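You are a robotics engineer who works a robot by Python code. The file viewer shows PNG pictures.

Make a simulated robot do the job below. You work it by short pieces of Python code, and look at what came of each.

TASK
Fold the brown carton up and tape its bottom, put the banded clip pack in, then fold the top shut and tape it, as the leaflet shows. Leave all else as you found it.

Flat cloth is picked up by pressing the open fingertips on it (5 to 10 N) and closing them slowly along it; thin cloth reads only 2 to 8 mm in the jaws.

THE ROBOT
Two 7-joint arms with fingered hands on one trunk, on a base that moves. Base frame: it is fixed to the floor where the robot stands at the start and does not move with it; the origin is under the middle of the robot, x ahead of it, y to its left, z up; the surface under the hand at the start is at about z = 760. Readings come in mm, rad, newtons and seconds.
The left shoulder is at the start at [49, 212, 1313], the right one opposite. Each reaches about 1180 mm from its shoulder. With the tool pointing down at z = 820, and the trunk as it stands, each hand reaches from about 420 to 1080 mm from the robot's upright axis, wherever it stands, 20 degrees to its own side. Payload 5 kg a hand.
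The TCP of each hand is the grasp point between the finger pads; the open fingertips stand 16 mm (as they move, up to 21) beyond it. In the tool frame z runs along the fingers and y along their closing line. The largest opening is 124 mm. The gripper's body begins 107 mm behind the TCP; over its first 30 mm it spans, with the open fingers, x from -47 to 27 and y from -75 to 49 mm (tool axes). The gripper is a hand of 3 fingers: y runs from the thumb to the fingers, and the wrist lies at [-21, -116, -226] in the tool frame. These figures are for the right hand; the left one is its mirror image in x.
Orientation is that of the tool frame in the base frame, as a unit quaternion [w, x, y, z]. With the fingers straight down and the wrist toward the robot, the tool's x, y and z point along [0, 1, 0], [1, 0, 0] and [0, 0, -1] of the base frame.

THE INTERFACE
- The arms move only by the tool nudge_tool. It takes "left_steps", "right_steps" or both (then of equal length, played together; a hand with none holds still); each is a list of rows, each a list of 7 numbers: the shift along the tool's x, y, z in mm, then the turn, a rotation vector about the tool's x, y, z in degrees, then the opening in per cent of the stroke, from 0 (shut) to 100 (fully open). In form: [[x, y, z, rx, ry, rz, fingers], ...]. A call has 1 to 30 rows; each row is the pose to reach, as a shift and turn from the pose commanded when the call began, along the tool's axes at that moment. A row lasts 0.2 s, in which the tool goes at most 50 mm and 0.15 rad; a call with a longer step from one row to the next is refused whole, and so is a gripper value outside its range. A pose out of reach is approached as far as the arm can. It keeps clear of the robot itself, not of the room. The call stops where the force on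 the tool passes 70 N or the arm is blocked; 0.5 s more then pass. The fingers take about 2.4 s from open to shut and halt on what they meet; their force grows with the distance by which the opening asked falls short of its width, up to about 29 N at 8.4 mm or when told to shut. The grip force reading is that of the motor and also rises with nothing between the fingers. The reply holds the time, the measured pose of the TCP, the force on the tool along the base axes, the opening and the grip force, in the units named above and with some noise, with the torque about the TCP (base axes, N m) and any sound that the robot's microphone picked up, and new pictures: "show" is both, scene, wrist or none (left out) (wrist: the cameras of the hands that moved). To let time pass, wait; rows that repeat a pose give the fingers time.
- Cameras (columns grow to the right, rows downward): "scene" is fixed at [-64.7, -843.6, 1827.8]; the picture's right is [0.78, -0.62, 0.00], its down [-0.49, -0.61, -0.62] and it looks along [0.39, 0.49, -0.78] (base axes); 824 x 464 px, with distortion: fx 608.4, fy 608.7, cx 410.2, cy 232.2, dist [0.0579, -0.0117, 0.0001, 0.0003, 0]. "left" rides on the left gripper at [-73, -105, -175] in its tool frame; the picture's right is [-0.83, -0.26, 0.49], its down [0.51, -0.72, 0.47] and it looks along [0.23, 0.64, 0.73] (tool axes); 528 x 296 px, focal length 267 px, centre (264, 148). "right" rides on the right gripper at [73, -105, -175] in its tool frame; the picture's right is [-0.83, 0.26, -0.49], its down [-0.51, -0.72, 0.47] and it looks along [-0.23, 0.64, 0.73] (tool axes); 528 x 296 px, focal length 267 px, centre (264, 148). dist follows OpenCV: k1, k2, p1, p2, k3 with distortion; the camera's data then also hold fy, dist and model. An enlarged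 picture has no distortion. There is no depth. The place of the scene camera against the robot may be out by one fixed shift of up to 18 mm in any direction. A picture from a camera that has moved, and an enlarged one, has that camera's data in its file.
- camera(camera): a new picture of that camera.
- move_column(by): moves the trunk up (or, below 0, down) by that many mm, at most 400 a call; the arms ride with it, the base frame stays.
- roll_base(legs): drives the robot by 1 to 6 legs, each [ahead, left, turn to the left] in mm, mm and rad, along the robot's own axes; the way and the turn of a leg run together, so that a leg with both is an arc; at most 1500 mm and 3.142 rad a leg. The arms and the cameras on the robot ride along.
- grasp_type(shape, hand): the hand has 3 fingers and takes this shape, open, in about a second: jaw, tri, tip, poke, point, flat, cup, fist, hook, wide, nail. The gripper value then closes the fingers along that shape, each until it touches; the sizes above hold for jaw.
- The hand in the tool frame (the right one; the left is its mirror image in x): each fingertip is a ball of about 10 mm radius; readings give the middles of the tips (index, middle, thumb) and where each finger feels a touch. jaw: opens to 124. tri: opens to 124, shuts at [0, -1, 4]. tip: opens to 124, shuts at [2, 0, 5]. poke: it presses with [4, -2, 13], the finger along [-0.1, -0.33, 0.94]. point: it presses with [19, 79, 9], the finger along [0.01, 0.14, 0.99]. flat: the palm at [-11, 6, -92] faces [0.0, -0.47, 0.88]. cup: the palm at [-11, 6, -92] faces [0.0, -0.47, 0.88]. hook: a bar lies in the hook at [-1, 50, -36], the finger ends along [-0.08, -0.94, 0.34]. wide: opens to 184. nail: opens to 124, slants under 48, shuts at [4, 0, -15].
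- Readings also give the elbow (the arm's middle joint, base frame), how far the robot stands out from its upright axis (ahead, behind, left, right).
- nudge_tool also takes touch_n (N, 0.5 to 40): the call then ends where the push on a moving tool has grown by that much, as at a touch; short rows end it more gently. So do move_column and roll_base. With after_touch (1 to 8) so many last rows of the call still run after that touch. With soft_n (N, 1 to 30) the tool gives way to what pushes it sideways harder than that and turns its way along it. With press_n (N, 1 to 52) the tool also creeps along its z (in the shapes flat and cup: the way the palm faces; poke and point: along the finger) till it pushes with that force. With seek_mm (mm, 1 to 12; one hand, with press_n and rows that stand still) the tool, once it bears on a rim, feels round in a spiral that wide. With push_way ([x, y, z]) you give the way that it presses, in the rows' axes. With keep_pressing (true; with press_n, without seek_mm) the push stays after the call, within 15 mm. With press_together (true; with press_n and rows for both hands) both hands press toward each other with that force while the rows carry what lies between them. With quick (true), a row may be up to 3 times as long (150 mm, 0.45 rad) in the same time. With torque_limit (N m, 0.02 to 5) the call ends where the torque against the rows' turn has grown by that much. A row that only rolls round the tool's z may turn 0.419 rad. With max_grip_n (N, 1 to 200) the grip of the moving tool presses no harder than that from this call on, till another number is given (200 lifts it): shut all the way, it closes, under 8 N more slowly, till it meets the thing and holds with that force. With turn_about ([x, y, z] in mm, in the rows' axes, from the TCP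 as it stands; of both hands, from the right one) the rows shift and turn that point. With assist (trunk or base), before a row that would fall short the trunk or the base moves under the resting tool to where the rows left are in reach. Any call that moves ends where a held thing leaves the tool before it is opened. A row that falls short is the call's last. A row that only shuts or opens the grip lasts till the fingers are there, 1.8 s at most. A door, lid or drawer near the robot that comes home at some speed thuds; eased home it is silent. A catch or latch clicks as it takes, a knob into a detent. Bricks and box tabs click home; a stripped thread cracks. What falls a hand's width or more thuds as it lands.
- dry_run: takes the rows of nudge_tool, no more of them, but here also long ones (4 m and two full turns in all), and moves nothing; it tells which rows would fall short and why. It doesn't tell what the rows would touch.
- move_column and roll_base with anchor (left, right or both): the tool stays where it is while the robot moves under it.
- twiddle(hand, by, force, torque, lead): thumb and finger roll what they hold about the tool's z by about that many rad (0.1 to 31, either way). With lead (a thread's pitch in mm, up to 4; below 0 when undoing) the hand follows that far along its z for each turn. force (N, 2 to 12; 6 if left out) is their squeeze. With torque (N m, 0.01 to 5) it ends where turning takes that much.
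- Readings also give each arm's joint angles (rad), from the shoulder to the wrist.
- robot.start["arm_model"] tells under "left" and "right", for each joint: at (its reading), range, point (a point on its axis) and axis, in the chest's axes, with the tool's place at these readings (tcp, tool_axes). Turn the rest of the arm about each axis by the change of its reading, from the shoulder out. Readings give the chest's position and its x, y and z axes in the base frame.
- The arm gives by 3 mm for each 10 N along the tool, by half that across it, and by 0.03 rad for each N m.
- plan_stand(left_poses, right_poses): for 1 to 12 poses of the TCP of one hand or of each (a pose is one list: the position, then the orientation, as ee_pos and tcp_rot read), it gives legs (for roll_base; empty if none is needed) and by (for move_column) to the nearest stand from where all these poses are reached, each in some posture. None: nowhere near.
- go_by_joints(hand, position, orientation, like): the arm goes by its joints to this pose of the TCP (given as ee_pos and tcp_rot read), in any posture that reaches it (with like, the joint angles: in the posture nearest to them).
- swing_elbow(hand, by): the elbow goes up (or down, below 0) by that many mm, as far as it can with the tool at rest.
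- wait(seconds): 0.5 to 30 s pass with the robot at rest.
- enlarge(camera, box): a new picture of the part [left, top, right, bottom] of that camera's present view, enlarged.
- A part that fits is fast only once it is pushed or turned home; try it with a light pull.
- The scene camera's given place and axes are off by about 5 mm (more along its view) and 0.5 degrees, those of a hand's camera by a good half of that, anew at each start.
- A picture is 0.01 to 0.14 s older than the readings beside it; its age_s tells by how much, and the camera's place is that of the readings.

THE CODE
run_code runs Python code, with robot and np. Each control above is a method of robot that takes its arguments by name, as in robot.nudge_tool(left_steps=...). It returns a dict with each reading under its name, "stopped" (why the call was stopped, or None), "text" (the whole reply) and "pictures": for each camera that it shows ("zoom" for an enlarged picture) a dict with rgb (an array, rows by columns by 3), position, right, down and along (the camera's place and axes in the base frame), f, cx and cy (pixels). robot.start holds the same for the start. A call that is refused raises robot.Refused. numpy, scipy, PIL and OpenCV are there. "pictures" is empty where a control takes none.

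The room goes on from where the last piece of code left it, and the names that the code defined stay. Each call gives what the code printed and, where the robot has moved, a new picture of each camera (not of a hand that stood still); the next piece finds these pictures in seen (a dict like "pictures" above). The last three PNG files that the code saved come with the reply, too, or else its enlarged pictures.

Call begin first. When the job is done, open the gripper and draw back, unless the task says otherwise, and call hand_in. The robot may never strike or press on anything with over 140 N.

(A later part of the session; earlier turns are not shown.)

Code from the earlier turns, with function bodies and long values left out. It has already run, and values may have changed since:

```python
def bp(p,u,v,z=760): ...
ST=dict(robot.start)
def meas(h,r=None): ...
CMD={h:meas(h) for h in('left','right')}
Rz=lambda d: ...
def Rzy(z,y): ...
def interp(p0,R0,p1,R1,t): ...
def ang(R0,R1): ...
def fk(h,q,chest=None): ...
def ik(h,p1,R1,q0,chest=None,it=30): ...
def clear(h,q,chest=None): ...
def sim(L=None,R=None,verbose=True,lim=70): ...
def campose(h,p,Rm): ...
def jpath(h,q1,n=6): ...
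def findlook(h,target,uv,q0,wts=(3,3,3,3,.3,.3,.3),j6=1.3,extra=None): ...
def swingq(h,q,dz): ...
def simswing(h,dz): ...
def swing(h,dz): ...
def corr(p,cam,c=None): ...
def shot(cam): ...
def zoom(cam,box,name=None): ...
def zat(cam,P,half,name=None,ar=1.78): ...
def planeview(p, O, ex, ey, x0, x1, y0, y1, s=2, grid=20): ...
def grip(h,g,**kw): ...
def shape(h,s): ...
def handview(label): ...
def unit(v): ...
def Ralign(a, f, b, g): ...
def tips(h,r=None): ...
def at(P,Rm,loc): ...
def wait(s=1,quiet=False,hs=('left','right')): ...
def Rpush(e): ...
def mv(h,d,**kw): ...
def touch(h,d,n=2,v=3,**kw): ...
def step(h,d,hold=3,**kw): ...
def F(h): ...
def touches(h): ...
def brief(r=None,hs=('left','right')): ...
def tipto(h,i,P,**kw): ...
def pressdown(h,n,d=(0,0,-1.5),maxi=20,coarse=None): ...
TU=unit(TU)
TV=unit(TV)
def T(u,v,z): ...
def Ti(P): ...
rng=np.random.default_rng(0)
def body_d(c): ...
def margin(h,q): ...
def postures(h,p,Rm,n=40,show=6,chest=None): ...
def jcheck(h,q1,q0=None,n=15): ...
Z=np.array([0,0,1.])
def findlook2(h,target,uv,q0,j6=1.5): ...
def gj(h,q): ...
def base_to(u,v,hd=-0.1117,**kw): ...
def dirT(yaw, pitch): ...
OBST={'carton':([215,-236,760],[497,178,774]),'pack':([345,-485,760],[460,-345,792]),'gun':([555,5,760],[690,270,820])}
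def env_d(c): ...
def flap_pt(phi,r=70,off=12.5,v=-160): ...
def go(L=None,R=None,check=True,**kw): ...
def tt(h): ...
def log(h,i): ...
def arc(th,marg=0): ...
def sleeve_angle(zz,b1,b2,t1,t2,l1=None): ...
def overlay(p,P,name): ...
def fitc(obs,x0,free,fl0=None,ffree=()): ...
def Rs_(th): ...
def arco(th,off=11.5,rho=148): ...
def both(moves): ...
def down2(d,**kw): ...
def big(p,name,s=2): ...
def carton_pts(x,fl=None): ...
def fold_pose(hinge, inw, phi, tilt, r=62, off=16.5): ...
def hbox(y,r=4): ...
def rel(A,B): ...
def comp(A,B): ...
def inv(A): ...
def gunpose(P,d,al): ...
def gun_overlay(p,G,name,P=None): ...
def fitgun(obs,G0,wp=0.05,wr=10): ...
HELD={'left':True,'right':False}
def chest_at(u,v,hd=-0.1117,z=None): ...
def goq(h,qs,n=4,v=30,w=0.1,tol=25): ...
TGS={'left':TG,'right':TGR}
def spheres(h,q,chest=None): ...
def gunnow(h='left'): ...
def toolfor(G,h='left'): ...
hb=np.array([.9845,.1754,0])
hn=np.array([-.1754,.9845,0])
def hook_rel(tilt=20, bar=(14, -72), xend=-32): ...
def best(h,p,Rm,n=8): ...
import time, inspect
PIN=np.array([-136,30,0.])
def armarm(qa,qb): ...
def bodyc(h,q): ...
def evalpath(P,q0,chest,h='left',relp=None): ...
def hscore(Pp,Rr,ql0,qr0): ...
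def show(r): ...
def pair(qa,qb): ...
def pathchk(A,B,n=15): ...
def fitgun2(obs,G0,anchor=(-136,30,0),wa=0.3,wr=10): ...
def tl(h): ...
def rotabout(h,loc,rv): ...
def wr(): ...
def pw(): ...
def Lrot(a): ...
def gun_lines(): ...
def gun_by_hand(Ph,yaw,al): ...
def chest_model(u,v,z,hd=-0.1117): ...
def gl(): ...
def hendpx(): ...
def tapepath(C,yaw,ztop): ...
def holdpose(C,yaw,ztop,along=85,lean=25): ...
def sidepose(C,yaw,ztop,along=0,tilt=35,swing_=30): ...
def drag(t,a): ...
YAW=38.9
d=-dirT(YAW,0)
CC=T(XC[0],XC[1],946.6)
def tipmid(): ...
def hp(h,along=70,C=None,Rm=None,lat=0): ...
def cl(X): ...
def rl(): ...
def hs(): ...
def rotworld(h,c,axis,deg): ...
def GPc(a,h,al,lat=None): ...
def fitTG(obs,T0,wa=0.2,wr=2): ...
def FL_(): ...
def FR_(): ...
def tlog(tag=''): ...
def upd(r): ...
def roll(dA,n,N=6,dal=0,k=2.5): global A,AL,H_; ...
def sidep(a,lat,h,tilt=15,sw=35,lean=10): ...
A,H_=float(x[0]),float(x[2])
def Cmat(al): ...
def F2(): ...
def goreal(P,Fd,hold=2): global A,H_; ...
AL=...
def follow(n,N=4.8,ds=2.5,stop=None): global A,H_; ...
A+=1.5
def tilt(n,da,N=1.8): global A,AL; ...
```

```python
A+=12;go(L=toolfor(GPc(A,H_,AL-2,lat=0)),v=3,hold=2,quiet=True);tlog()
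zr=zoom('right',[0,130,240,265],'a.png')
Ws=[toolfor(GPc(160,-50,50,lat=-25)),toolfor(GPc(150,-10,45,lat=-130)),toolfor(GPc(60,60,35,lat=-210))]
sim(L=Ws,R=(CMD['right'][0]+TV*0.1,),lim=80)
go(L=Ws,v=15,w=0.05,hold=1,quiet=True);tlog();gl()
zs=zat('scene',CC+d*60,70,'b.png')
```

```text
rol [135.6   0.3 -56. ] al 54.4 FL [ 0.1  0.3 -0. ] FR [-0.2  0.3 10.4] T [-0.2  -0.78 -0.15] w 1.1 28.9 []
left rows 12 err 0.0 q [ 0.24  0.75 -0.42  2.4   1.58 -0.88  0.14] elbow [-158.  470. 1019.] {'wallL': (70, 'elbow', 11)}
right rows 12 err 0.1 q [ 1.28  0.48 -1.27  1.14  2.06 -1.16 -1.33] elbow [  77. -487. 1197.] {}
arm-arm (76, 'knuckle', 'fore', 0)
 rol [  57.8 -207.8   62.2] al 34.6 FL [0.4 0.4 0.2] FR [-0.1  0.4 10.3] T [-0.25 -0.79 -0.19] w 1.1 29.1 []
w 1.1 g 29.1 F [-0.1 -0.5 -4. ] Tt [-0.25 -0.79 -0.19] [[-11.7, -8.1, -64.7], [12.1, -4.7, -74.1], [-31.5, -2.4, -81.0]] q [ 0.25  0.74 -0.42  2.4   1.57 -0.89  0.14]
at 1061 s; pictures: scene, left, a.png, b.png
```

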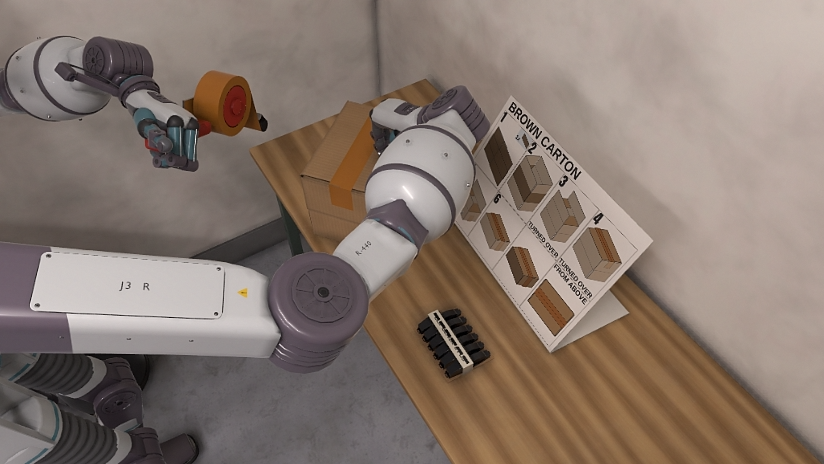

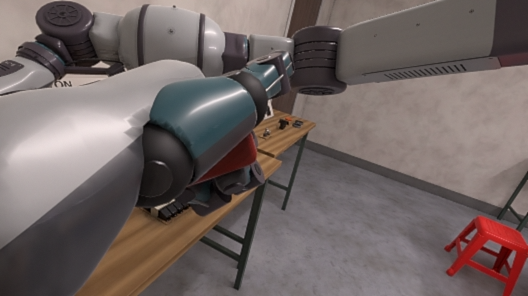

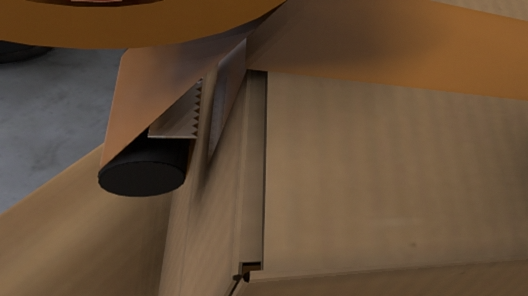

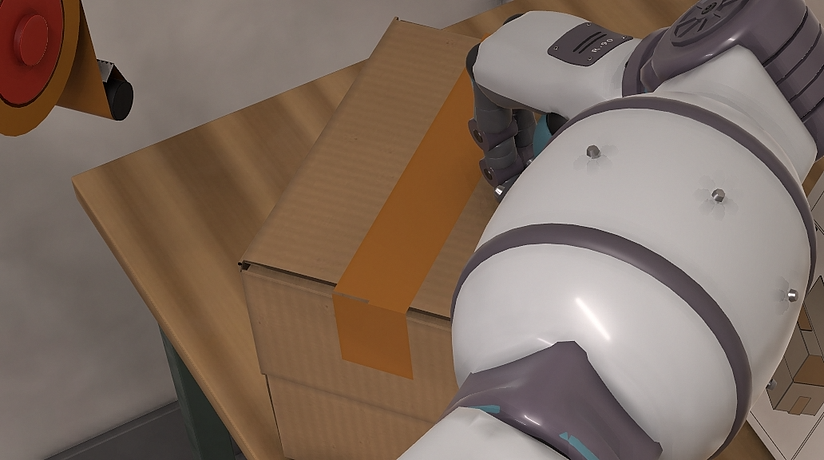

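```python
step('right',Z*25,hold=1,v=5)
go(R=[sidep(60,150,110,15,30,0),(T(380,-420,1100),Rzy(-Z+dirT(60,0)*0.5,dirT(60,0)))],v=25,w=0.1,quiet=True)
OBST['carton']=([285,-165,760],[580,125,950])
zs=zat('scene',CC-Z*30,75,'a.png')
base_to(-300,-270)
def roll_rel(psi=0,x=-121,w=19):
    y=Rz(psi)@np.array([0,-1.,0]);Rm=Rzy([0,0,-1],y);return (np.array([-116,42,w])+Rm[:,0]*(x+116)+Rm[:,0]*3,Rm)
print(roll_rel())
qL0=np.array(ST['left_joint angles']);qR0=np.array(ST['right_joint angles'])
def hs2(Pp,Rr,ql0,qr0,RK):
    G=(Pp-Rr@PIN,Rr)
    ql,e=ik('left',*toolfor(G),ql0,it=25)
    if e>2: return None
    qr,e=ik('right',*comp(G,RK),qr0,it=30)
    if e>2: return None
    aa=armarm(ql,qr);bd=min(bodyc('left',ql),bodyc('right',qr))
    env=min(x[0] for h,q in(('left',ql),('right',qr)) for k,x in clear(h,q).items())
    sc=min(margin('left',ql),margin('right',qr),.5)+min(aa[0],70)/80+min(bd,60)/120+min(env,70)/100-max(0,abs(ql[5])-1.4)-max(0,abs(qr[5])-1.4)-0.05*np.linalg.norm(qr-qR0)-0.05*np.linalg.norm(ql-qL0)-0.0005*max(Pp[2]-1150,0)-1.5*abs(Rr[2,2])
    return (sc,G,ql,qr,aa,bd,env,Pp)
RK=roll_rel();res=[];t0=time.time()
while time.time()-t0<25:
    Rr=gunpose([0,0,0],-dirT(rng.uniform(-10,90),0),rng.uniform(-90,95))[1]
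    r=hs2(T(rng.uniform(200,450),rng.uniform(-450,0),rng.uniform(1000,1250)),Rr,qL0,qR0+rng.normal(size=7)*[.2,.2,.2,.2,.8,.4,1.2],RK)
    if r: res.append(r)
res.sort(key=lambda r:-r[0]);print(len(res))
for r in res[:6]: show(r)
```

```text
base [-297. -275.    0.] [-326.2, -239.8, -0.097] None [-337.2, -239.8, 1377.3]
(array([-118.,   42.,   19.]), array([[ 1.,  0.,  0.],
       [ 0., -1.,  0.],
       [ 0.,  0., -1.]]))
417
2.39 P [ 315. -339. 1089.] f [0.65 0.23 0.73] up [-0.69 -0.24  0.68] L [ 0.64  0.47 -0.9   1.91  0.75 -0.83 -0.78] R [ 1.14  1.01 -1.24  1.78  2.27 -0.71  1.01] 241 ('knuckle', 'fore') 144 103 px [[390. 230.]]
2.39 P [ 232. -350. 1030.] f [0.76 0.22 0.62] up [-0.59 -0.17  0.79] L [ 0.48  0.49 -0.92  2.    0.76 -0.83 -0.76] R [ 1.04  1.12 -1.3   1.95  2.19 -0.62  1.15] 245 ('knuckle', 'fore') 84 139 px [[348. 280.]]
2.39 P [ 367. -284. 1086.] f [0.68 0.58 0.45] up [-0.34 -0.3   0.89] L [ 0.64  0.44 -0.84  1.9   0.65 -0.92 -0.25] R [ 1.29  0.61 -1.22  1.26  2.21 -1.38  1.11] 182 ('knuckle', 'fore') 148 105 px [[400. 195.]]
2.38 P [ 295. -379. 1026.] f [0.68 0.09 0.73] up [-0.72 -0.1   0.68] L [ 0.6   0.42 -0.93  1.78  0.97 -0.78 -1.14] R [ 1.01  1.13 -1.28  1.88  2.28 -0.45  0.97] 246 ('knuckle', 'cam') 126 76 px [[393. 277.]]
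2.38 P [ 347. -358. 1136.] f [0.64 0.13 0.76] up [-0.75 -0.15  0.65] L [ 0.75  0.44 -0.89  1.84  0.96 -0.88 -0.99] R [ 1.06  1.04 -1.07  1.83  2.12 -0.66  1.19] 242 ('knuckle', 'fore') 168 102 px [[415. 210.]]
2.37 P [ 273. -437. 1029.] f [0.68 0.4  0.61] up [-0.53 -0.31  0.79] L [ 0.57  0.27 -1.03  1.85  0.36 -0.86 -0.34] R [ 1.1   1.05 -1.25  1.61  2.38 -1.07  0.83] 220 ('knuckle', 'fore') 68 142 px [[400. 309.]]
at 1069 s; pictures: scene, right, left, a.png
```

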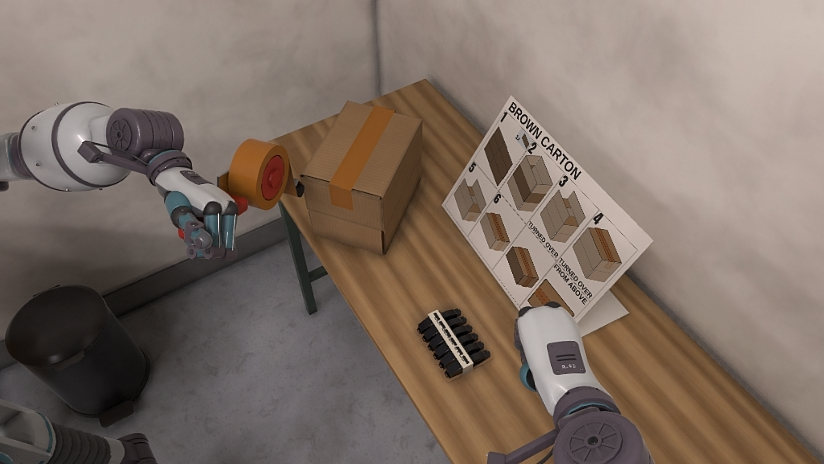

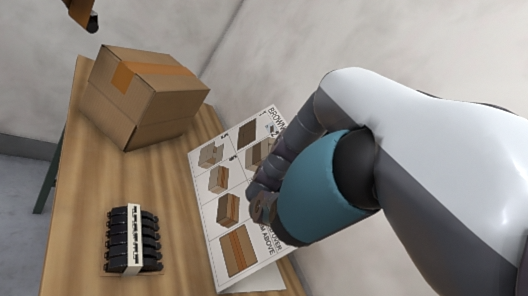

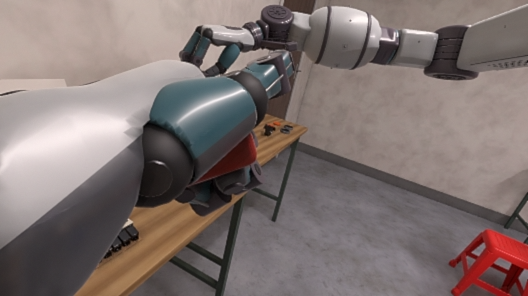

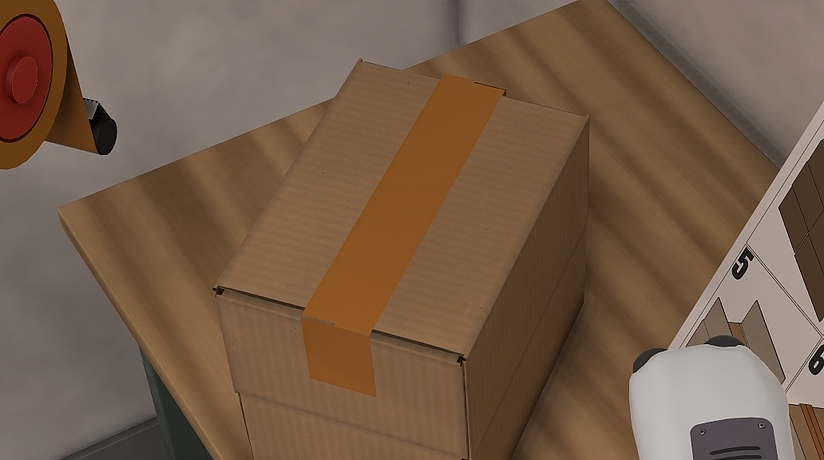

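```python
Rr=gunpose([0,0,0],-dirT(20,0),-45)[1];GH=(T(290,-320,1080)-Rr@PIN,Rr)
Wl=[toolfor(gun_by_hand(T(150,-250,1130),35,0)),toolfor(GH)]
pr_,Rr_=comp(GH,RK);preR=(pr_-Rr_[:,2]*130,Rr_)
Rc=CMD['right'][1];print(np.degrees(ang(Rc,Rr_)),ST['right_joint angles'])
Wr=[(T(380,-520,1120),interp(pr_,Rc,pr_,Rr_,.5)[1]),preR]
sim(L=Wl,R=Wr,lim=90)
```

```text
120.20760714690545 [1.068, 1.281, -1.037, 1.705, 2.32, -0.744, -1.122]
left rows 22 err 0.4 q [ 0.6   0.52 -0.91  1.97  0.74 -0.82 -0.73] elbow [-67. 161. 999.] {'carton': (52, 'roller', 0)}
right rows 22 err 0.0 q [ 1.26  1.1  -1.39  1.62  2.53 -0.87  0.76] elbow [-155. -883. 1270.] {}
arm-arm (73, 'roll', 'tip', 21)
at 1069 s; pictures: none, as the robot has not moved
```

```python
go(L=Wl,R=Wr,v=25,w=0.08,hold=1,quiet=True);swing('right',-60)
shape('right','wide');go(R=(None,None,76),hold=3,quiet=True);print(ST['right_width'],ST['right_fingertips']);gl()
G=gunnow('left');c=G[0]+G[1]@np.array([-90,30,0.]);ML=meas('left')
zs=zat('scene',c,75);gun_overlay(zs,G,'a.png');zr=shot('right');gun_overlay(zr,G,'b.png')
```

```text
right elbow [-171.7, -868.2, 1210.5] [1.0, 1.042, -1.031, 1.616, 2.318, -0.96, 0.895] None
139.7 [[9.2, 78.6, 0.0], [-14.9, 79.0, 1.2], [0.2, -80.4, -2.4]]
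w 1.1 g 28.7 F [-0.  0. -4.] Tt [-0.13 -0.09 -0.09] [[-11.9, -7.3, -65.4], [12.5, -4.8, -74.1], [-31.0, -4.1, -80.8]] q [ 0.6   0.53 -0.91  1.97  0.74 -0.81 -0.73]
at 1080 s; pictures: scene, right, left, a.png, b.png
```

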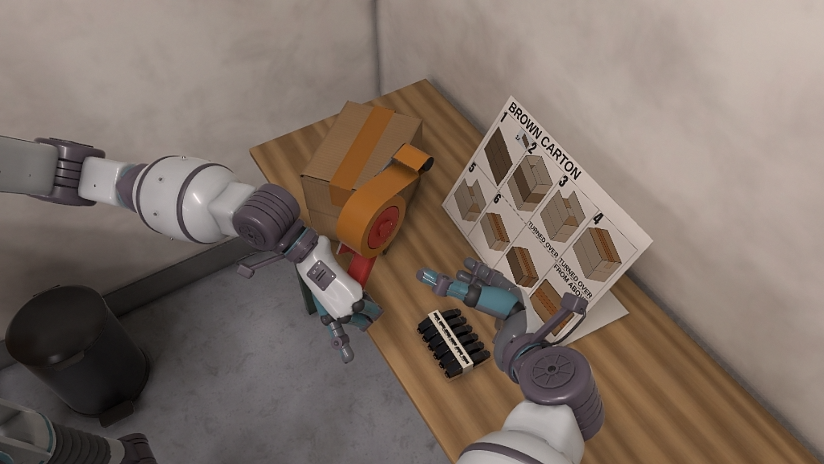

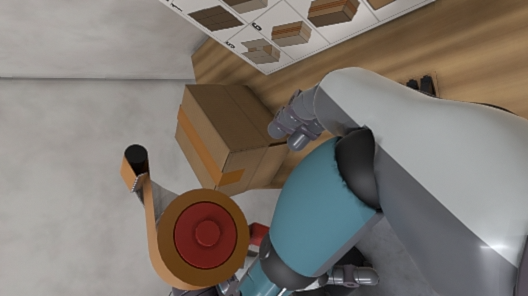

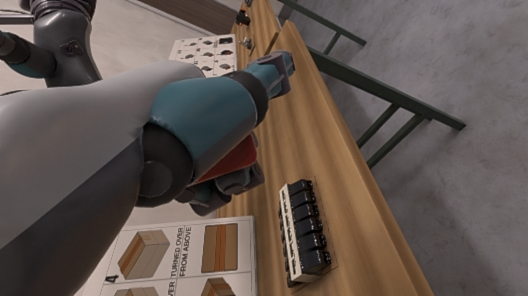

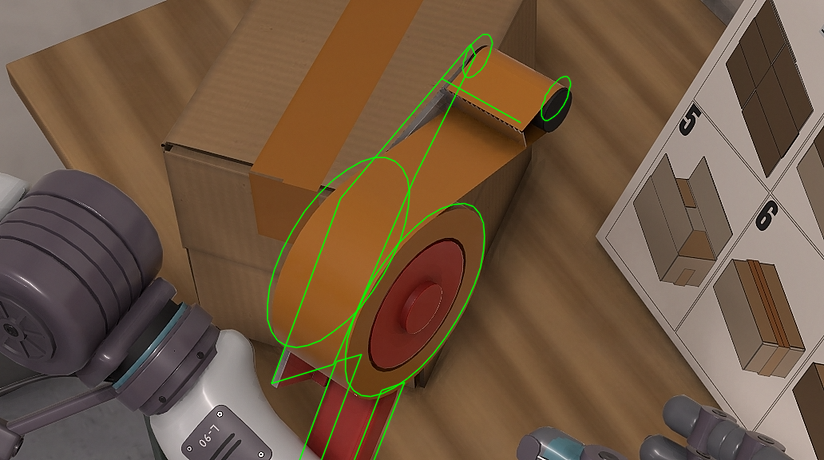

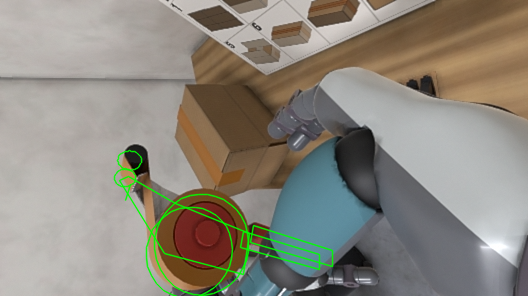

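```python
zr=zoom('right',[60,136,344,296],'a.png')
print(zr['rgb'].shape,zr['f'])
```

```text
(296, 528, 3) 493.8
at 1080 s; pictures: a.png
```

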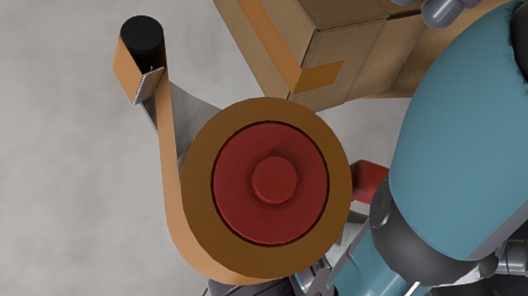

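```python
Tn=fitTG([(ML,zr,'rol',142,33),(ML,zr,'face',269,184),(ML,zr,'teeth',143,75),(ML,zs,'rol',557,109),(ML,zs,'face',416,302),(ML,zs,'teeth',522,131),(ML,zs,'teethb',447,89)],TGS['left'])
TGS['left']=Tn;G=gunnow('left');gun_overlay(zr,G,'a.png')
RK=(np.array([-119,42,18.]),RK[1])
pr_,Rr_=comp(G,RK)
go(R=(pr_-Rr_[:,2]*40,Rr_),v=15,hold=1,quiet=True)
r=go(R=(pr_,Rr_),v=5,touch_n=3,hold=2);
def ingun(X,G=None):
    G=gunnow('left') if G is None else G;return ((np.array(X)-G[0])@G[1]).round(1)
print(ingun(tips('right')));zs=zat('scene',c,60,'b.png')
```

```text
roller shift(gun axes) [ -4.1 -13.   -0.4] hand [-4.2  3.   4. ] rot [-4.   0.9 -3.4] res [2.3 3.  2.3 2.  0.8 2.6 2.1]
right p [ 262.4 -360.1 1099.6] z [-0.21  0.98 -0.07] y [ 0.66  0.09 -0.75] F [ 0.06 -0.02 -0.1 ] T [0.0, -0.04, 0.03] w 139.5 g 0.1 err [-0.2  1.9  1. ] touch None
[[-109.5  -35.    15.1]
 [-133.6  -35.3   14. ]
 [-117.9  124.7   17.4]]
at 1085 s; pictures: scene, right, a.png, b.png
```

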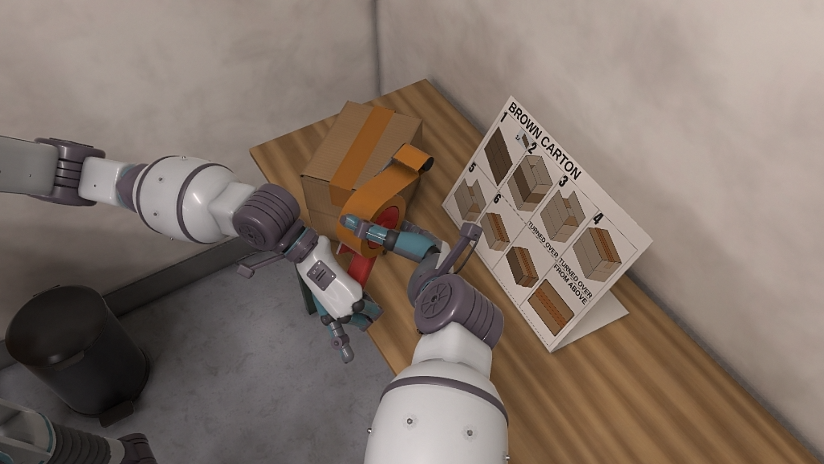

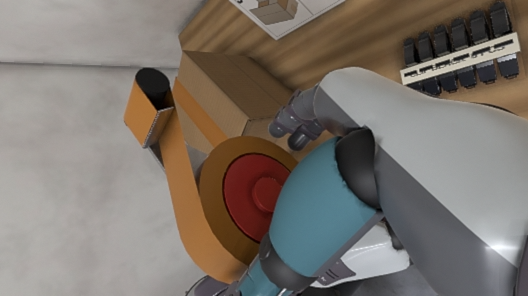

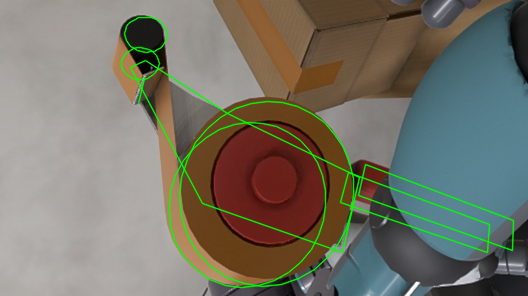

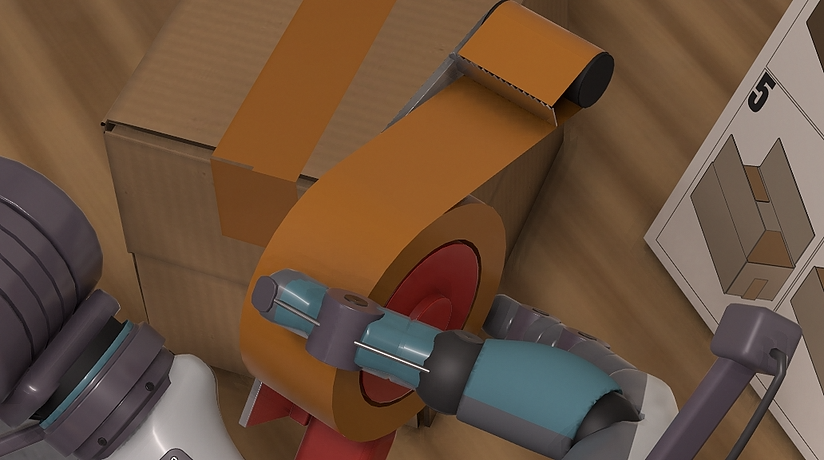

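```python
def rg(): 
    Rm=meas('right')[1];print('w',ST['right_width'],'g',ST['right_grip_force'],'Ft',(Rm.T@F('right')).round(1),'FL',F('left').round(1),'tips',ingun(tips('right')).tolist(),'touch',[None if t is None else ingun(t).tolist() for t in(touches('right') or [])])
step('right',Rr_@np.array([0,4,0.]),hold=1)
for g in(66,62,58):
    go(R=(None,None,g),hold=3,quiet=True);rg()
    fy=(meas('right')[1].T@F('right'))[1]
    if abs(fy)>1: step('right',Rr_@np.array([0,np.clip(fy,-2.5,2.5),0.]),hold=2);rg()
```

```text
w 114.1 g 0.1 Ft [ 0.  -0.5 -0.3] FL [ 0.4  0.3 -4.5] tips [[-108.7, -30.3, 12.6], [-133.1, -30.1, 11.9], [-116.8, 111.3, 15.3]] touch []
w 112.7 g 0.1 Ft [ 0.1 -1.7 -0.3] FL [ 0.8  0.3 -5.5] tips [[-108.4, -24.8, 10.8], [-132.9, -25.3, 12.2], [-117.4, 107.7, 13.2]] touch [None, None, [-115.7, 96.6, 23.9]]
w 112.9 g 0.0 Ft [ 0.3 -1.9 -0.3] FL [ 1.3  0.6 -5.9] tips [[-109.0, -22.5, 10.2], [-133.5, -23.0, 11.6], [-119.3, 109.2, 13.0]] touch [None, None, [-116.0, 98.1, 24.0]]
w 106.3 g 9.0 Ft [ 0.3 -2.4 -0.6] FL [ 1.   0.8 -6.2] tips [[-110.7, -16.6, 10.5], [-133.6, -14.7, 10.3], [-119.6, 107.0, 12.6]] touch [[-110.1, -8.7, 23.0], None, [-118.1, 98.8, 16.3]]
w 106.8 g 1.2 Ft [-0.3 -1.7 -0.6] FL [ 0.6  0.8 -5.3] tips [[-108.8, -19.6, 9.9], [-133.0, -16.4, 10.4], [-119.2, 108.6, 10.5]] touch [None, None, [-116.4, 98.1, 14.7]]
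at 1092 s; pictures: scene, right
```

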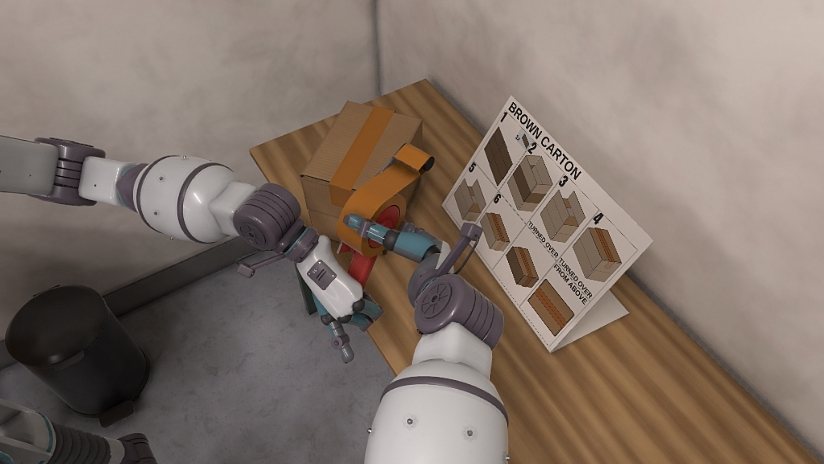

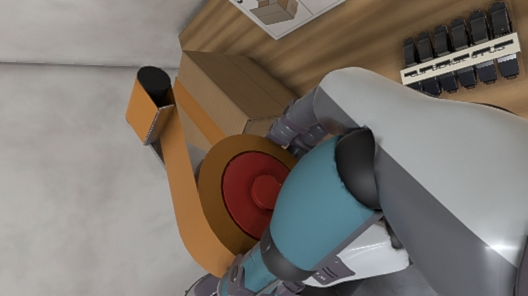

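```python
step('right',Rr_@np.array([0,-2.5,-5.]),hold=2);rg()
go(R=(None,None,54),hold=3,quiet=True);rg()
go(R=(None,None,0),hold=4,quiet=True);rg()
```

```text
STOPPED: stopped in row 2 (right hand): the held thing left the tool; the commanded pose is now the measured one
right p [ 262.7 -360.4 1098.8] z [-0.2   0.98 -0.06] y [ 0.66  0.09 -0.75] F [ 0.5  0.9 -0.4] T [0.01, 0.01, -0.01] w 107.7 g 0.0 err [ 0.8  6.7 -2.1] touch [None, None, [233.2, -379.5, 1142.1]]
w 107.7 g 0.0 Ft [0.3 0.7 0.8] FL [ 0.3  0.8 -4.2] tips [[-108.2, -18.9, 9.9], [-132.7, -19.1, 10.0], [-118.5, 109.3, 11.0]] touch [None, None, [-114.6, 97.6, 30.6]]
w 100.8 g 7.5 Ft [ 0.3 -1.3 -0.2] FL [ 0.5  0.3 -5.1] tips [[-109.2, -16.3, 8.8], [-133.3, -12.7, 9.1], [-119.0, 106.7, 10.8]] touch [[-110.5, -8.7, 15.4], [-131.0, -4.8, 11.4], [-117.5, 98.5, 12.0]]
w 99.0 g 28.9 Ft [ 0.8 -1.4 -0.5] FL [ 0.5  0.3 -5.5] tips [[-109.0, -14.7, 9.2], [-133.0, -12.2, 9.7], [-118.2, 105.2, 10.7]] touch [[-109.9, -8.3, 12.8], [-131.7, -5.0, 10.5], [-117.9, 98.2, 11.5]]
at 1095 s; pictures: scene, right
```

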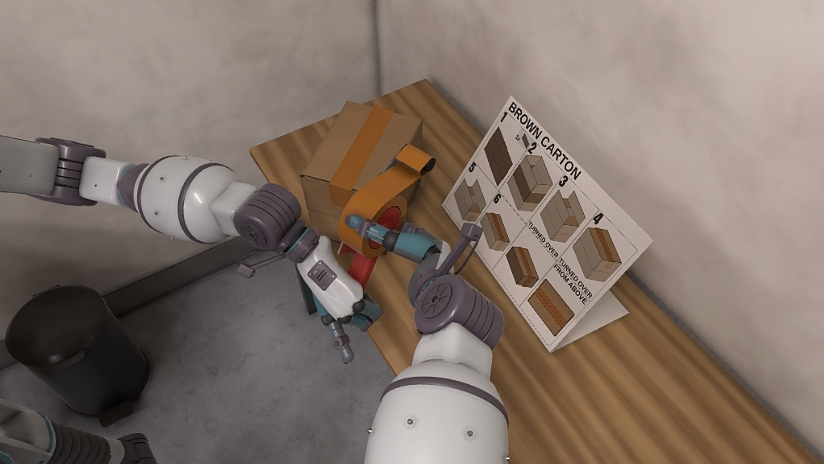

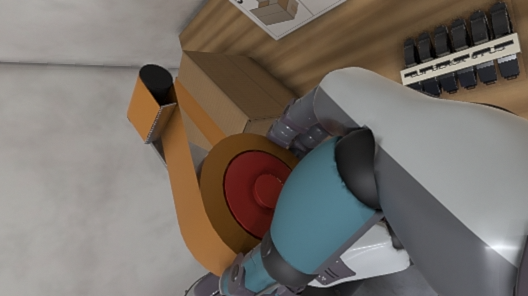

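```python
def tz(): print('Tr',(meas('right')[1].T@np.array(ST['right_wrist_torque'])).round(2),'Fr',(meas('right')[1].T@F('right')).round(1),'Tl',(meas('left')[1].T@np.array(ST['left_wrist_torque'])).round(2))
step('right',Rr_@np.array([0,-2,0.]),hold=2);tz();W0=CMD['right']
for a_ in(3,-3,0):
    go(R=(W0[0],W0[1]@Rz(a_)),w=0.03,hold=2,quiet=True);tz()
rg()
```

```text
Tr [ 0.04 -0.01 -0.12] Fr [ 0.5 -0.   0.1] Tl [-0.16 -0.15 -0.08]
Tr [-0.01  0.03 -0.52] Fr [1.1 1.5 0.1] Tl [-0.11 -0.14 -0.1 ]
Tr [ 0.13 -0.03  0.29] Fr [-2.6  0.9  0.4] Tl [-0.2  -0.23 -0.02]
Tr [ 0.09  0.04 -0.05] Fr [-1.6  0.6  0.5] Tl [-0.15 -0.25 -0.08]
w 99.1 g 29.0 Ft [-1.6  0.6  0.5] FL [ 1.1  0.4 -3.2] tips [[-109.5, -13.9, 10.8], [-133.9, -11.0, 10.9], [-120.0, 105.8, 11.8]] touch [[-110.2, -7.9, 14.6], [-131.6, -3.4, 11.0], [-117.3, 98.8, 12.1]]
at 1099 s; pictures: scene
```

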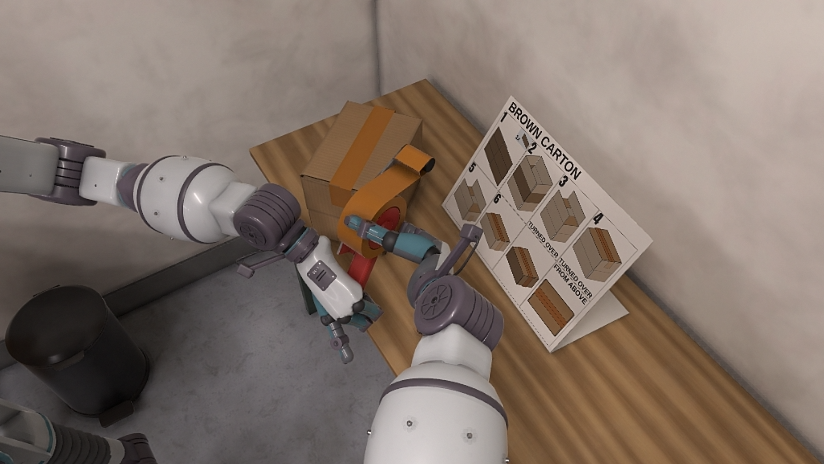

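```python
TGL1=TGS['left'];TGS['right']=rel(meas('right'),gunnow('left'));RLR=rel(meas('right'),meas('left'));QHO=(np.array(ST['left_joint angles']),np.array(ST['right_joint angles']));print(QHO,ST['robot x, y, heading'])
go(L=(None,None,30),hold=2,quiet=True);print(F('left'),F('right'),ST['left_width'],ST.get('left_touch'))
go(L=(None,None,100),hold=4,quiet=True);print(F('left'),F('right'),ST['left_width'],ST.get('left_touch'),ST['right_grip_force'],ST['right_touch'])
HELD['left']=False;HELD['right']=True
Rl=CMD['left'][1];axl=TGL1[1]@hb;nl=-TGL1[1]@hn;print(axl.round(2),nl.round(2))
step('left',Rl@(-nl*11),v=4,hold=2);print(F('left'),F('right'),ST.get('left_touch'))
step('left',Rl@(-axl*115),v=10,hold=1,touch_n=3);print(F('left'),F('right'),ST.get('left_touch'),ST['right_touch'])
G=gunnow('right');zs=zat('scene',c,75);gun_overlay(zs,G,'a.png')
```

```text
(array([ 0.604,  0.527, -0.913,  1.969,  0.747, -0.819, -0.724]), array([ 1.08 ,  0.993, -1.166,  1.869,  2.009, -0.742,  1.307])) [-326.2, -239.8, -0.097]
[-0.43 -0.15 -0.53] [ 0.35 -0.06 -3.92] 12.3 [[-13.4, 11.6, -54.0], None, [-32.9, -1.0, -78.3]]
[-0.58 -0.06  0.29] [ 0.68 -0.13 -4.41] 40.0 [None, None, [-29.1, -2.0, -76.1]] 28.6 [[6.5, 53.6, 1.3], [-14.0, 50.8, 3.5], [0.3, -52.5, 4.2]]
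[ 0.92 -0.09 -0.39] [ 0.34 -0.32  0.88]
[-0.27  0.    0.3 ] [-0.22 -0.32 -4.47] None
[0.1 0.  0.2] [ 0.5  0.  -4.3] None [[6.9, 54.1, 0.7], [-14.3, 50.9, 4.3], [1.1, -52.2, 3.4]]
at 1110 s; pictures: scene, left, a.png
```

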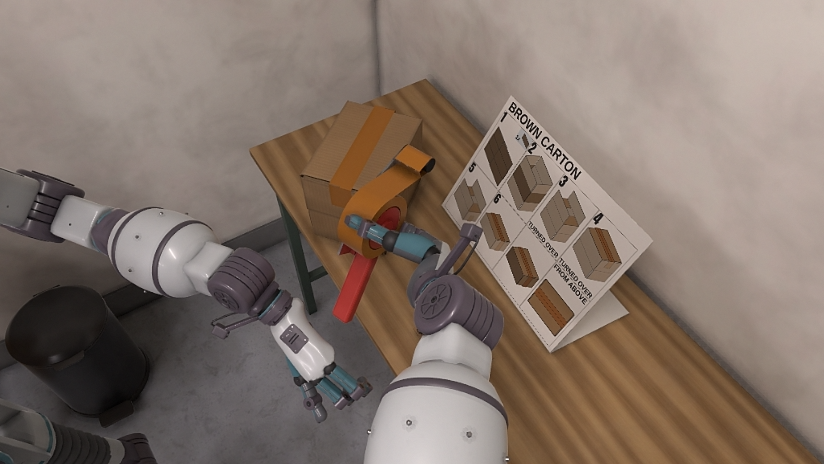

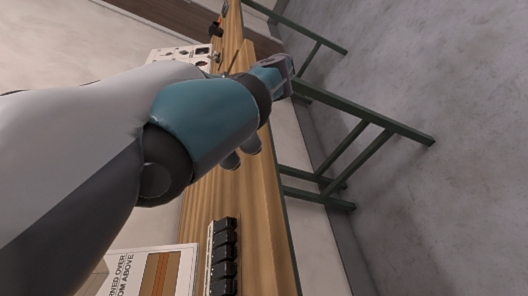

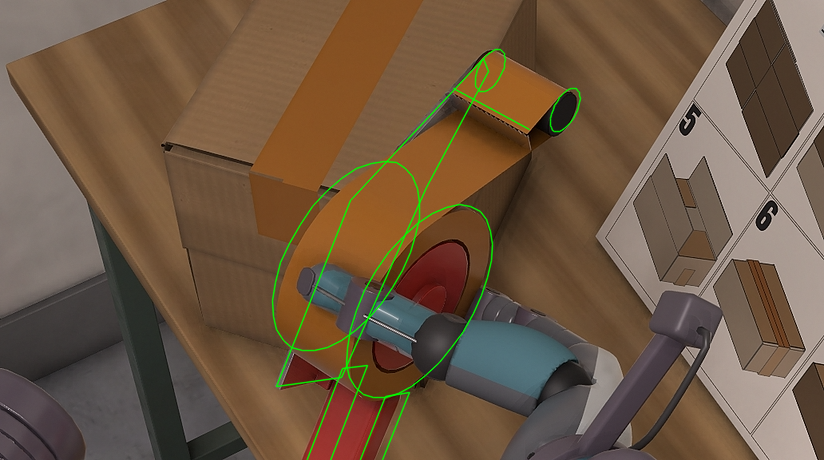

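```python
QLpre=np.array(ST['left_joint angles']);print(QLpre)
Rflat=np.array([dirT(80,0),np.cross(Z,dirT(80,0)),Z]).T
def gflat(hub,Rg,z): return (T(hub[0],hub[1],z)-Rg@np.array([-116,42,0.]),Rg)
PARK=(420,-680)
Wl=(CMD['left'][0]+TV*200+Z*130,CMD['left'][1])
Rc=CMD['right'][1];Wp=toolfor(gflat(PARK,Rflat,900),'right')
Wr=[(T(380,-480,1080),interp(Wp[0],Rc,Wp[0],Wp[1],.5)[1]),Wp,toolfor(gflat(PARK,Rflat,795),'right')]
sim(L=Wl,lim=90);sim(R=Wr,lim=90)
```

```text
[ 0.433  0.49  -0.969  1.965  0.539 -0.724 -0.693]
left rows 10 err 0.0 q [ 0.5   0.99 -0.83  2.24  0.98 -0.65 -0.76] elbow [-134.  339. 1116.] {}
right rows 24 err 0.0 q [ 1.13  1.03 -1.49  1.56  0.62 -0.77  1.14] elbow [-149. -866. 1225.] {'table': (-25, 'roll', 23), 'leaf': (65, 'roller', 23), 'pack': (73, 'roller', 23)}
at 1110 s; pictures: none, as the robot has not moved
```

```python
go(L=Wl,v=30,quiet=True)
go(R=Wr[:2]+[toolfor(gflat(PARK,Rflat,806),'right')],v=20,w=0.07,hold=2,quiet=True);print(F('right'),ST['right_touch'])
def lower(h,W=4.2,n=15,dz=2):
    for i in range(n):
        step(h,-Z*dz,hold=2);print(round(gunnow(h)[0][2],1),F(h).round(1),np.round(ST[h+'_wrist_torque'],2))
        if F(h)[2]>0.8: break
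lower('right')
zs=zat('scene',T(PARK[0],PARK[1]+40,790),70,'a.png')
```

```text
[ 0.34 -0.28 -3.87] [[8.0, 53.5, 2.9], [-12.4, 49.9, 4.4], [0.8, -53.8, 4.5]]
803.8 [ 0.7 -0.5 -4. ] [0.08 0.06 0.01]
803.0 [-0.1 -0.5 -3.9] [0.03 0.02 0.02]
799.2 [ 0.3 -0.2 -3.9] [ 0.02  0.03 -0.01]
797.7 [ 0.2 -0.  -4.4] [0.03 0.   0.  ]
795.8 [ 0.   0.3 -4.1] [0.05 0.03 0.  ]
794.5 [-0.4 -0.  -4.4] [ 0.03 -0.02  0.01]
791.7 [ 0.4  0.1 -3.7] [ 0.02  0.01 -0.03]
789.7 [-0.   0.3 -2.9] [-0.03  0.    0.02]
788.7 [-0.1  0.2 -2.5] [-0.07  0.    0.03]
788.2 [-0.5 -0.7  1. ] [-0.13 -0.19 -0.06]
at 1126 s; pictures: scene, right, left, a.png
```

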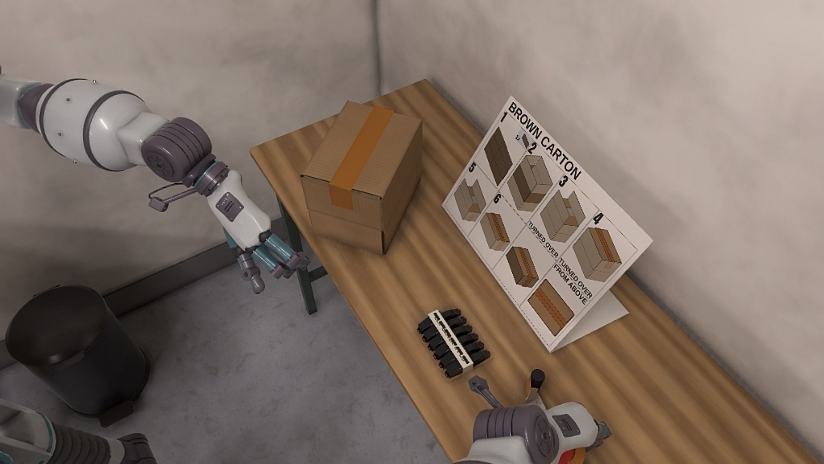

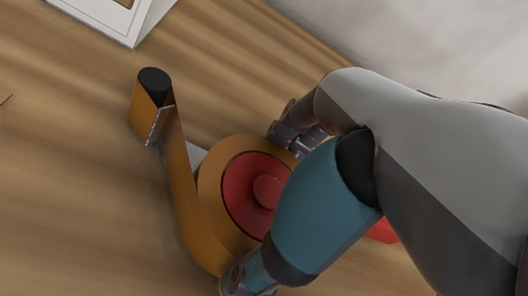

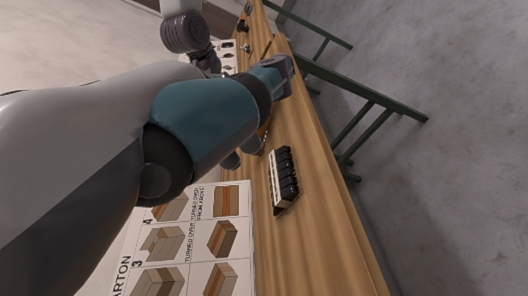

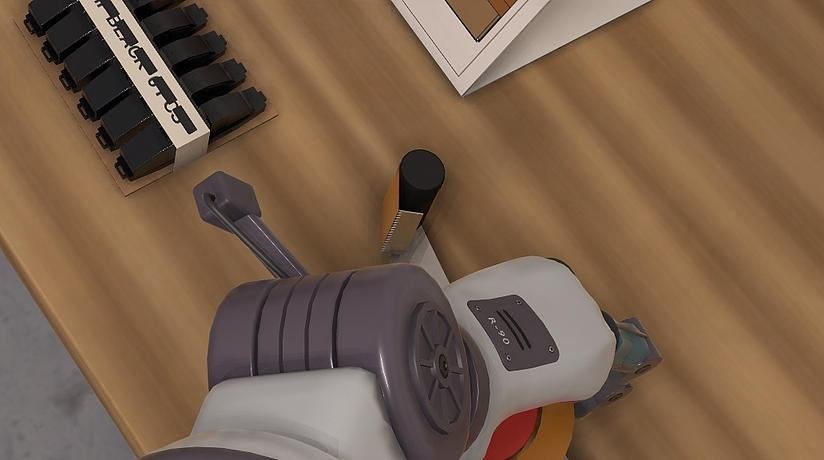

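```python
PARKP=meas('right');GPARK=gunnow('right');QPARK=np.array(ST['right_joint angles']);PARKB=ST['robot x, y, heading']
go(R=(None,None,74),hold=4,quiet=True);HELD['right']=False
step('right',Z*45,v=10,hold=1);step('right',Z*110,v=25,hold=1)
pr=shot('right');gun_overlay(pr,GPARK,'a.png')
OBST['gun']=([340,-880,760],[500,-540,825])
```

```text
at 1133 s; pictures: scene, right, a.png
```

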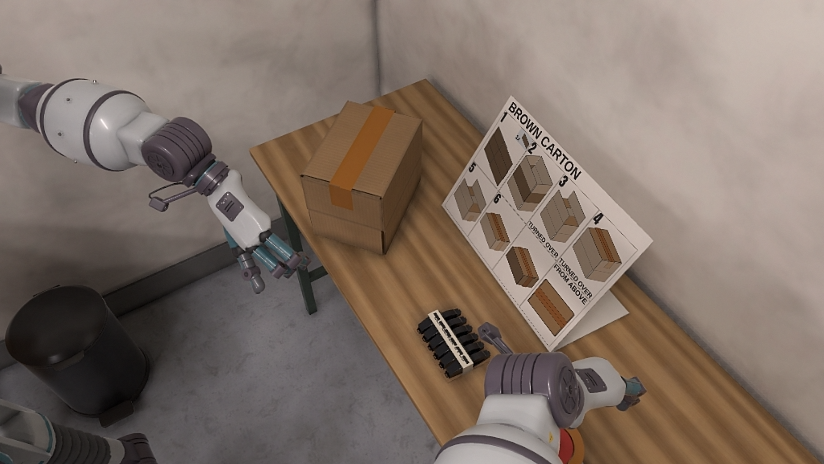

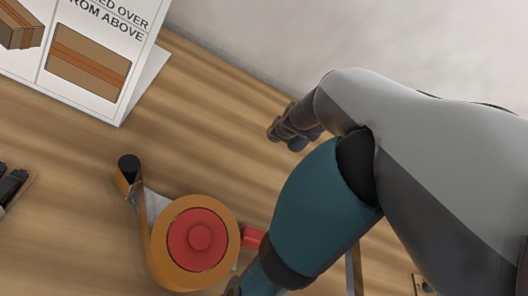

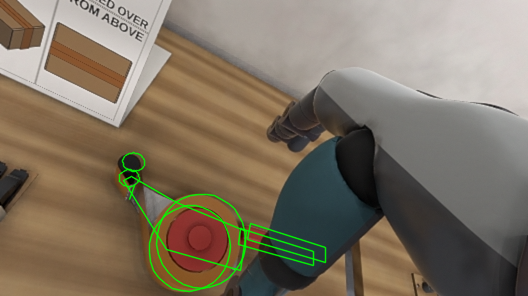

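```python
zs=zat('scene',CC-Z*30,75)
for nm,u,v in(('near-left',216,289),('near-right',466,358),('far-right',588,116),('far-left',360,62)): print(nm,cl(bp(zs,u,v,948)),Ti(bp(zs,u,v,948)).round())
def rollposes(M,th,half=120+15):
    # th: direction of tool y about the v axis: 0 = +u, 90 = straight down, 180 = -u
    y=TU*np.cos(np.radians(th))-Z*np.sin(np.radians(th))
    return (M+TV*half,Rzy(-TV,y)),(M-TV*half,Rzy(TV,y))
for bu,bv,zc in((-300,-130,1375),(-250,-130,1375),(-330,-130,1320),(-230,-130,1320)):
    ch=chest_model(bu,bv,zc)
    for q0 in([0.6,0.6,-0.5,1.6,0.8,-1.2,-1.5],[0.6,0.6,-0.5,1.6,1.5,-1.2,-1.0],[0.9,0.8,-0.9,1.6,1.8,-1.0,-1.5]):
        q=np.array(q0);o=[]
        for th in range(-10,171,20):
            M=T(385,-130,np.interp(th,[-10,40,130,170],[876,930,930,832]));q,e=ik('left',*rollposes(M,th)[0],q,ch,it=60);c=clear('left',q,ch)
            o.append((th,q.round(2).tolist(),round(e),round(c['wallL'][0]),round(c['table'][0])))
        print(bu,zc,o[0],o[5],o[-1],max(x[2] for x in o),min(x[3] for x in o))
```

```text
near-left [119.9 -85.8   1.4] [290. -31. 948.]
near-right [121.5  86.5   1.4] [ 397. -166.  948.]
far-right [-117.4   86.1    1.4] [583. -15. 948.]
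far-left [-117.5  -86.3    1.4] [475. 119. 948.]
-300 1375 (-10, [0.38, 0.11, 0.17, 1.22, 1.8, -1.15, -0.31], 0, 326, 23) (90, [0.6, 0.44, -0.24, 1.41, 1.41, -1.57, 1.81], 0, 244, 95) (170, [1.13, 0.36, -1.44, 0.42, 2.57, -1.95, 2.35], 34, 281, 1) 34 244
-300 1375 (-10, [0.38, 0.32, -0.14, 1.22, 2.16, -0.95, -0.41], 0, 292, 23) (90, [0.85, 0.77, -0.89, 1.41, 1.9, -1.15, 1.77], 0, 125, 95) (170, [1.17, 0.41, -1.63, 0.51, 2.73, -1.83, 2.33], 46, 269, -6) 46 114
-300 1375 (-10, [0.49, 0.57, -0.62, 1.22, 2.77, -0.76, -0.72], 0, 196, 23) (90, [1.53, 0.83, -2.01, 1.41, 2.74, -0.77, 1.35], 0, 107, 95) (170, [1.18, 0.36, -1.69, 0.42, 2.78, -1.92, 2.3], 34, 281, 1) 34 71
-250 1375 (-10, [0.27, 0.12, 0.17, 1.36, 1.82, -1.14, -0.27], 0, 326, 23) (90, [0.49, 0.48, -0.21, 1.56, 1.43, -1.56, 1.86], 0, 226, 95) (170, [1.02, 0.41, -1.15, 0.56, 2.35, -1.97, 2.42], 0, 266, -10) 0 226
-250 1375 (-10, [0.26, 0.34, -0.13, 1.36, 2.17, -0.91, -0.39], 0, 281, 23) (90, [0.78, 0.86, -0.9, 1.56, 1.91, -1.08, 1.81], 0, 95, 95) (170, [1.01, 0.41, -1.12, 0.56, 2.32, -1.98, 2.43], 0, 267, -10) 0 85
-250 1375 (-10, [0.39, 0.63, -0.6, 1.36, 2.81, -0.71, -0.76], 0, 172, 23) (90, [1.61, 0.89, -2.14, 1.56, 2.81, -0.67, 1.29], 0, 87, 95) (170, [1.17, 0.43, -1.72, 0.56, 2.81, -1.89, 2.28], 0, 260, -10) 0 49
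-330 1320 (-10, [0.52, 0.14, 0.15, 1.41, 1.78, -1.1, -0.15], 0, 325, 23) (90, [0.79, 0.47, -0.23, 1.53, 1.45, -1.61, 1.93], 0, 227, 95) (170, [1.35, 0.43, -1.41, 0.55, 2.59, -1.96, 2.44], 0, 262, -10) 0 227
-330 1320 (-10, [0.52, 0.36, -0.14, 1.41, 2.11, -0.87, -0.26], 0, 272, 23) (90, [1.05, 0.82, -0.85, 1.53, 1.89, -1.17, 1.88], 0, 105, 95) (170, [1.35, 0.43, -1.41, 0.55, 2.59, -1.96, 2.44], 0, 262, -10) 0 94
-330 1320 (-10, [0.65, 0.65, -0.59, 1.41, 2.75, -0.65, -0.62], 0, 163, 23) (90, [1.86, 0.88, -2.08, 1.53, 2.74, -0.75, 1.41], 0, 88, 95) (170, [1.42, 0.43, -1.68, 0.55, 2.8, -1.93, 2.37], 0, 261, -10) 0 50
-230 1320 (-10, [0.3, 0.15, 0.16, 1.65, 1.81, -1.08, -0.12], 0, 325, 23) (90, [0.58, 0.56, -0.17, 1.81, 1.5, -1.56, 2.01], 0, 188, 95) (170, [0.89, 0.51, -0.58, 1.11, 2.09, -1.97, 2.8], 0, 221, -10) 0 188
-230 1320 (-10, [0.3, 0.42, -0.1, 1.65, 2.14, -0.81, -0.26], 0, 248, 23) (90, [0.91, 0.99, -0.84, 1.81, 1.9, -1.04, 1.95], 0, 52, 95) (170, [1.08, 0.66, -1.07, 1.11, 2.41, -1.79, 2.64], 0, 169, -10) 0 42
-230 1320 (-10, [0.42, 0.75, -0.53, 1.65, 2.82, -0.58, -0.72], 0, 127, 23) (90, [2.02, 0.99, -2.32, 1.81, 2.82, -0.57, 1.33], 0, 54, 95) (170, [1.42, 0.71, -1.74, 1.11, 2.82, -1.64, 2.39], 0, 155, -10) 0 14
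at 1133 s; pictures: 1117_zoom.png
```

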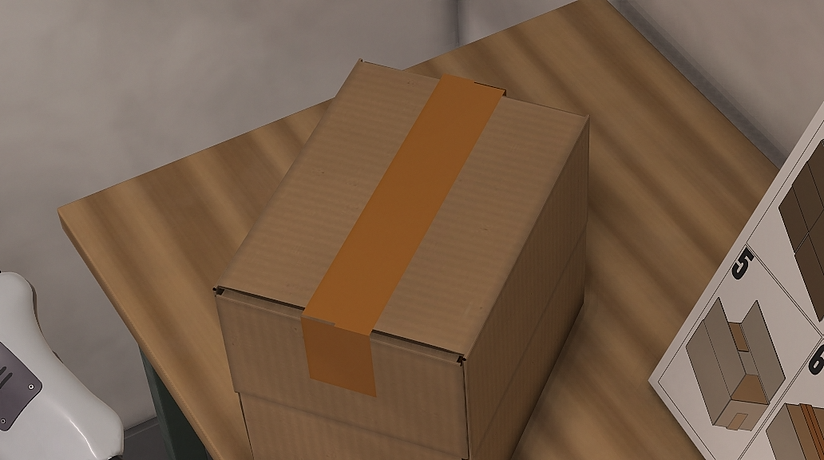

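```python
shape('left','jaw');shape('right','jaw');go(L=(None,None,0),R=(None,None,0),hold=1,quiet=True)
CM=CC+d*1.6
def endgrasp(M,yaw,half,tilt=25,yl=0,yr=25):
    ax=dirT(yaw,0);n=dirT(yaw-90,0);t=np.radians(tilt)
    RL=Rzy(-Z*np.cos(t)-ax*np.sin(t),Rz(yl)@n);RR=Rzy(-Z*np.cos(t)+ax*np.sin(t),Rz(yr)@n)
    return (M+ax*half,RL),(M-ax*half,RR)
bnow=Ti([*ST['robot x, y, heading'][:2],0]);off=T(bnow[0],bnow[1],0)-T(-280,-60,0)
Wl,Wr=endgrasp(CM+Z*95+off,YAW,160)
Rc=CMD['left'][1]
Ls=[(T(330,-90,1120),interp(Wl[0],Rc,Wl[0],Wl[1],.5)[1]),Wl]
Rs=[(T(400,-520,1050),CMD['right'][1]),Wr]
Q=sim(L=Ls,R=Rs,lim=90)
ch=chest_model(-280,-60,1375)
for h,i in(('left',0),('right',1)):
    q=Q[h][-1]
    for M,yw in((CM-Z*18,YAW),(T(410,-30,940),65),(T(420,-40,930),90)):
        q,e=ik(h,*endgrasp(M,yw,136)[i],q,ch,it=60);print(h,q.round(2),round(e),round(clear(h,q,ch)['wallL'][0]),fk(h,q,ch)[2][3].round())
```

```text
left rows 20 err 0.0 q [ 1.28  0.41 -0.84  0.86  1.62 -1.37 -0.52] elbow [ 137.   92. 1209.] {'carton': (44, 'tip', 1)}
right rows 20 err 0.0 q [ 1.19  0.78 -1.41  2.29  0.26 -1.63  2.04] elbow [ -53. -793. 1197.] {}
arm-arm (244, 'knuckle', 'cam', 11)
left [ 1.18  0.39 -0.85  0.83  1.6  -1.27 -0.61] 0 211 [ 159.  293. 1157.]
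left [ 0.95  0.71 -0.86  1.47  1.35 -0.95  0.14] 0 76 [  64.  440. 1124.]
left [ 0.81  0.82 -0.87  1.79  0.81 -0.9   0.94] 0 36 [  10.  486. 1113.]
right [ 1.09  0.71 -1.49  2.1   0.09 -1.49  2.09] 0 625 [ -22. -557. 1147.]
right [ 1.21  0.93 -1.55  2.06  0.27 -0.87  1.74] 0 729 [ -70. -630. 1220.]
right [ 1.61  0.87 -1.99  1.72  0.91 -0.22  1.09] 0 762 [ -12. -618. 1319.]
at 1139 s; pictures: scene, right, left
```

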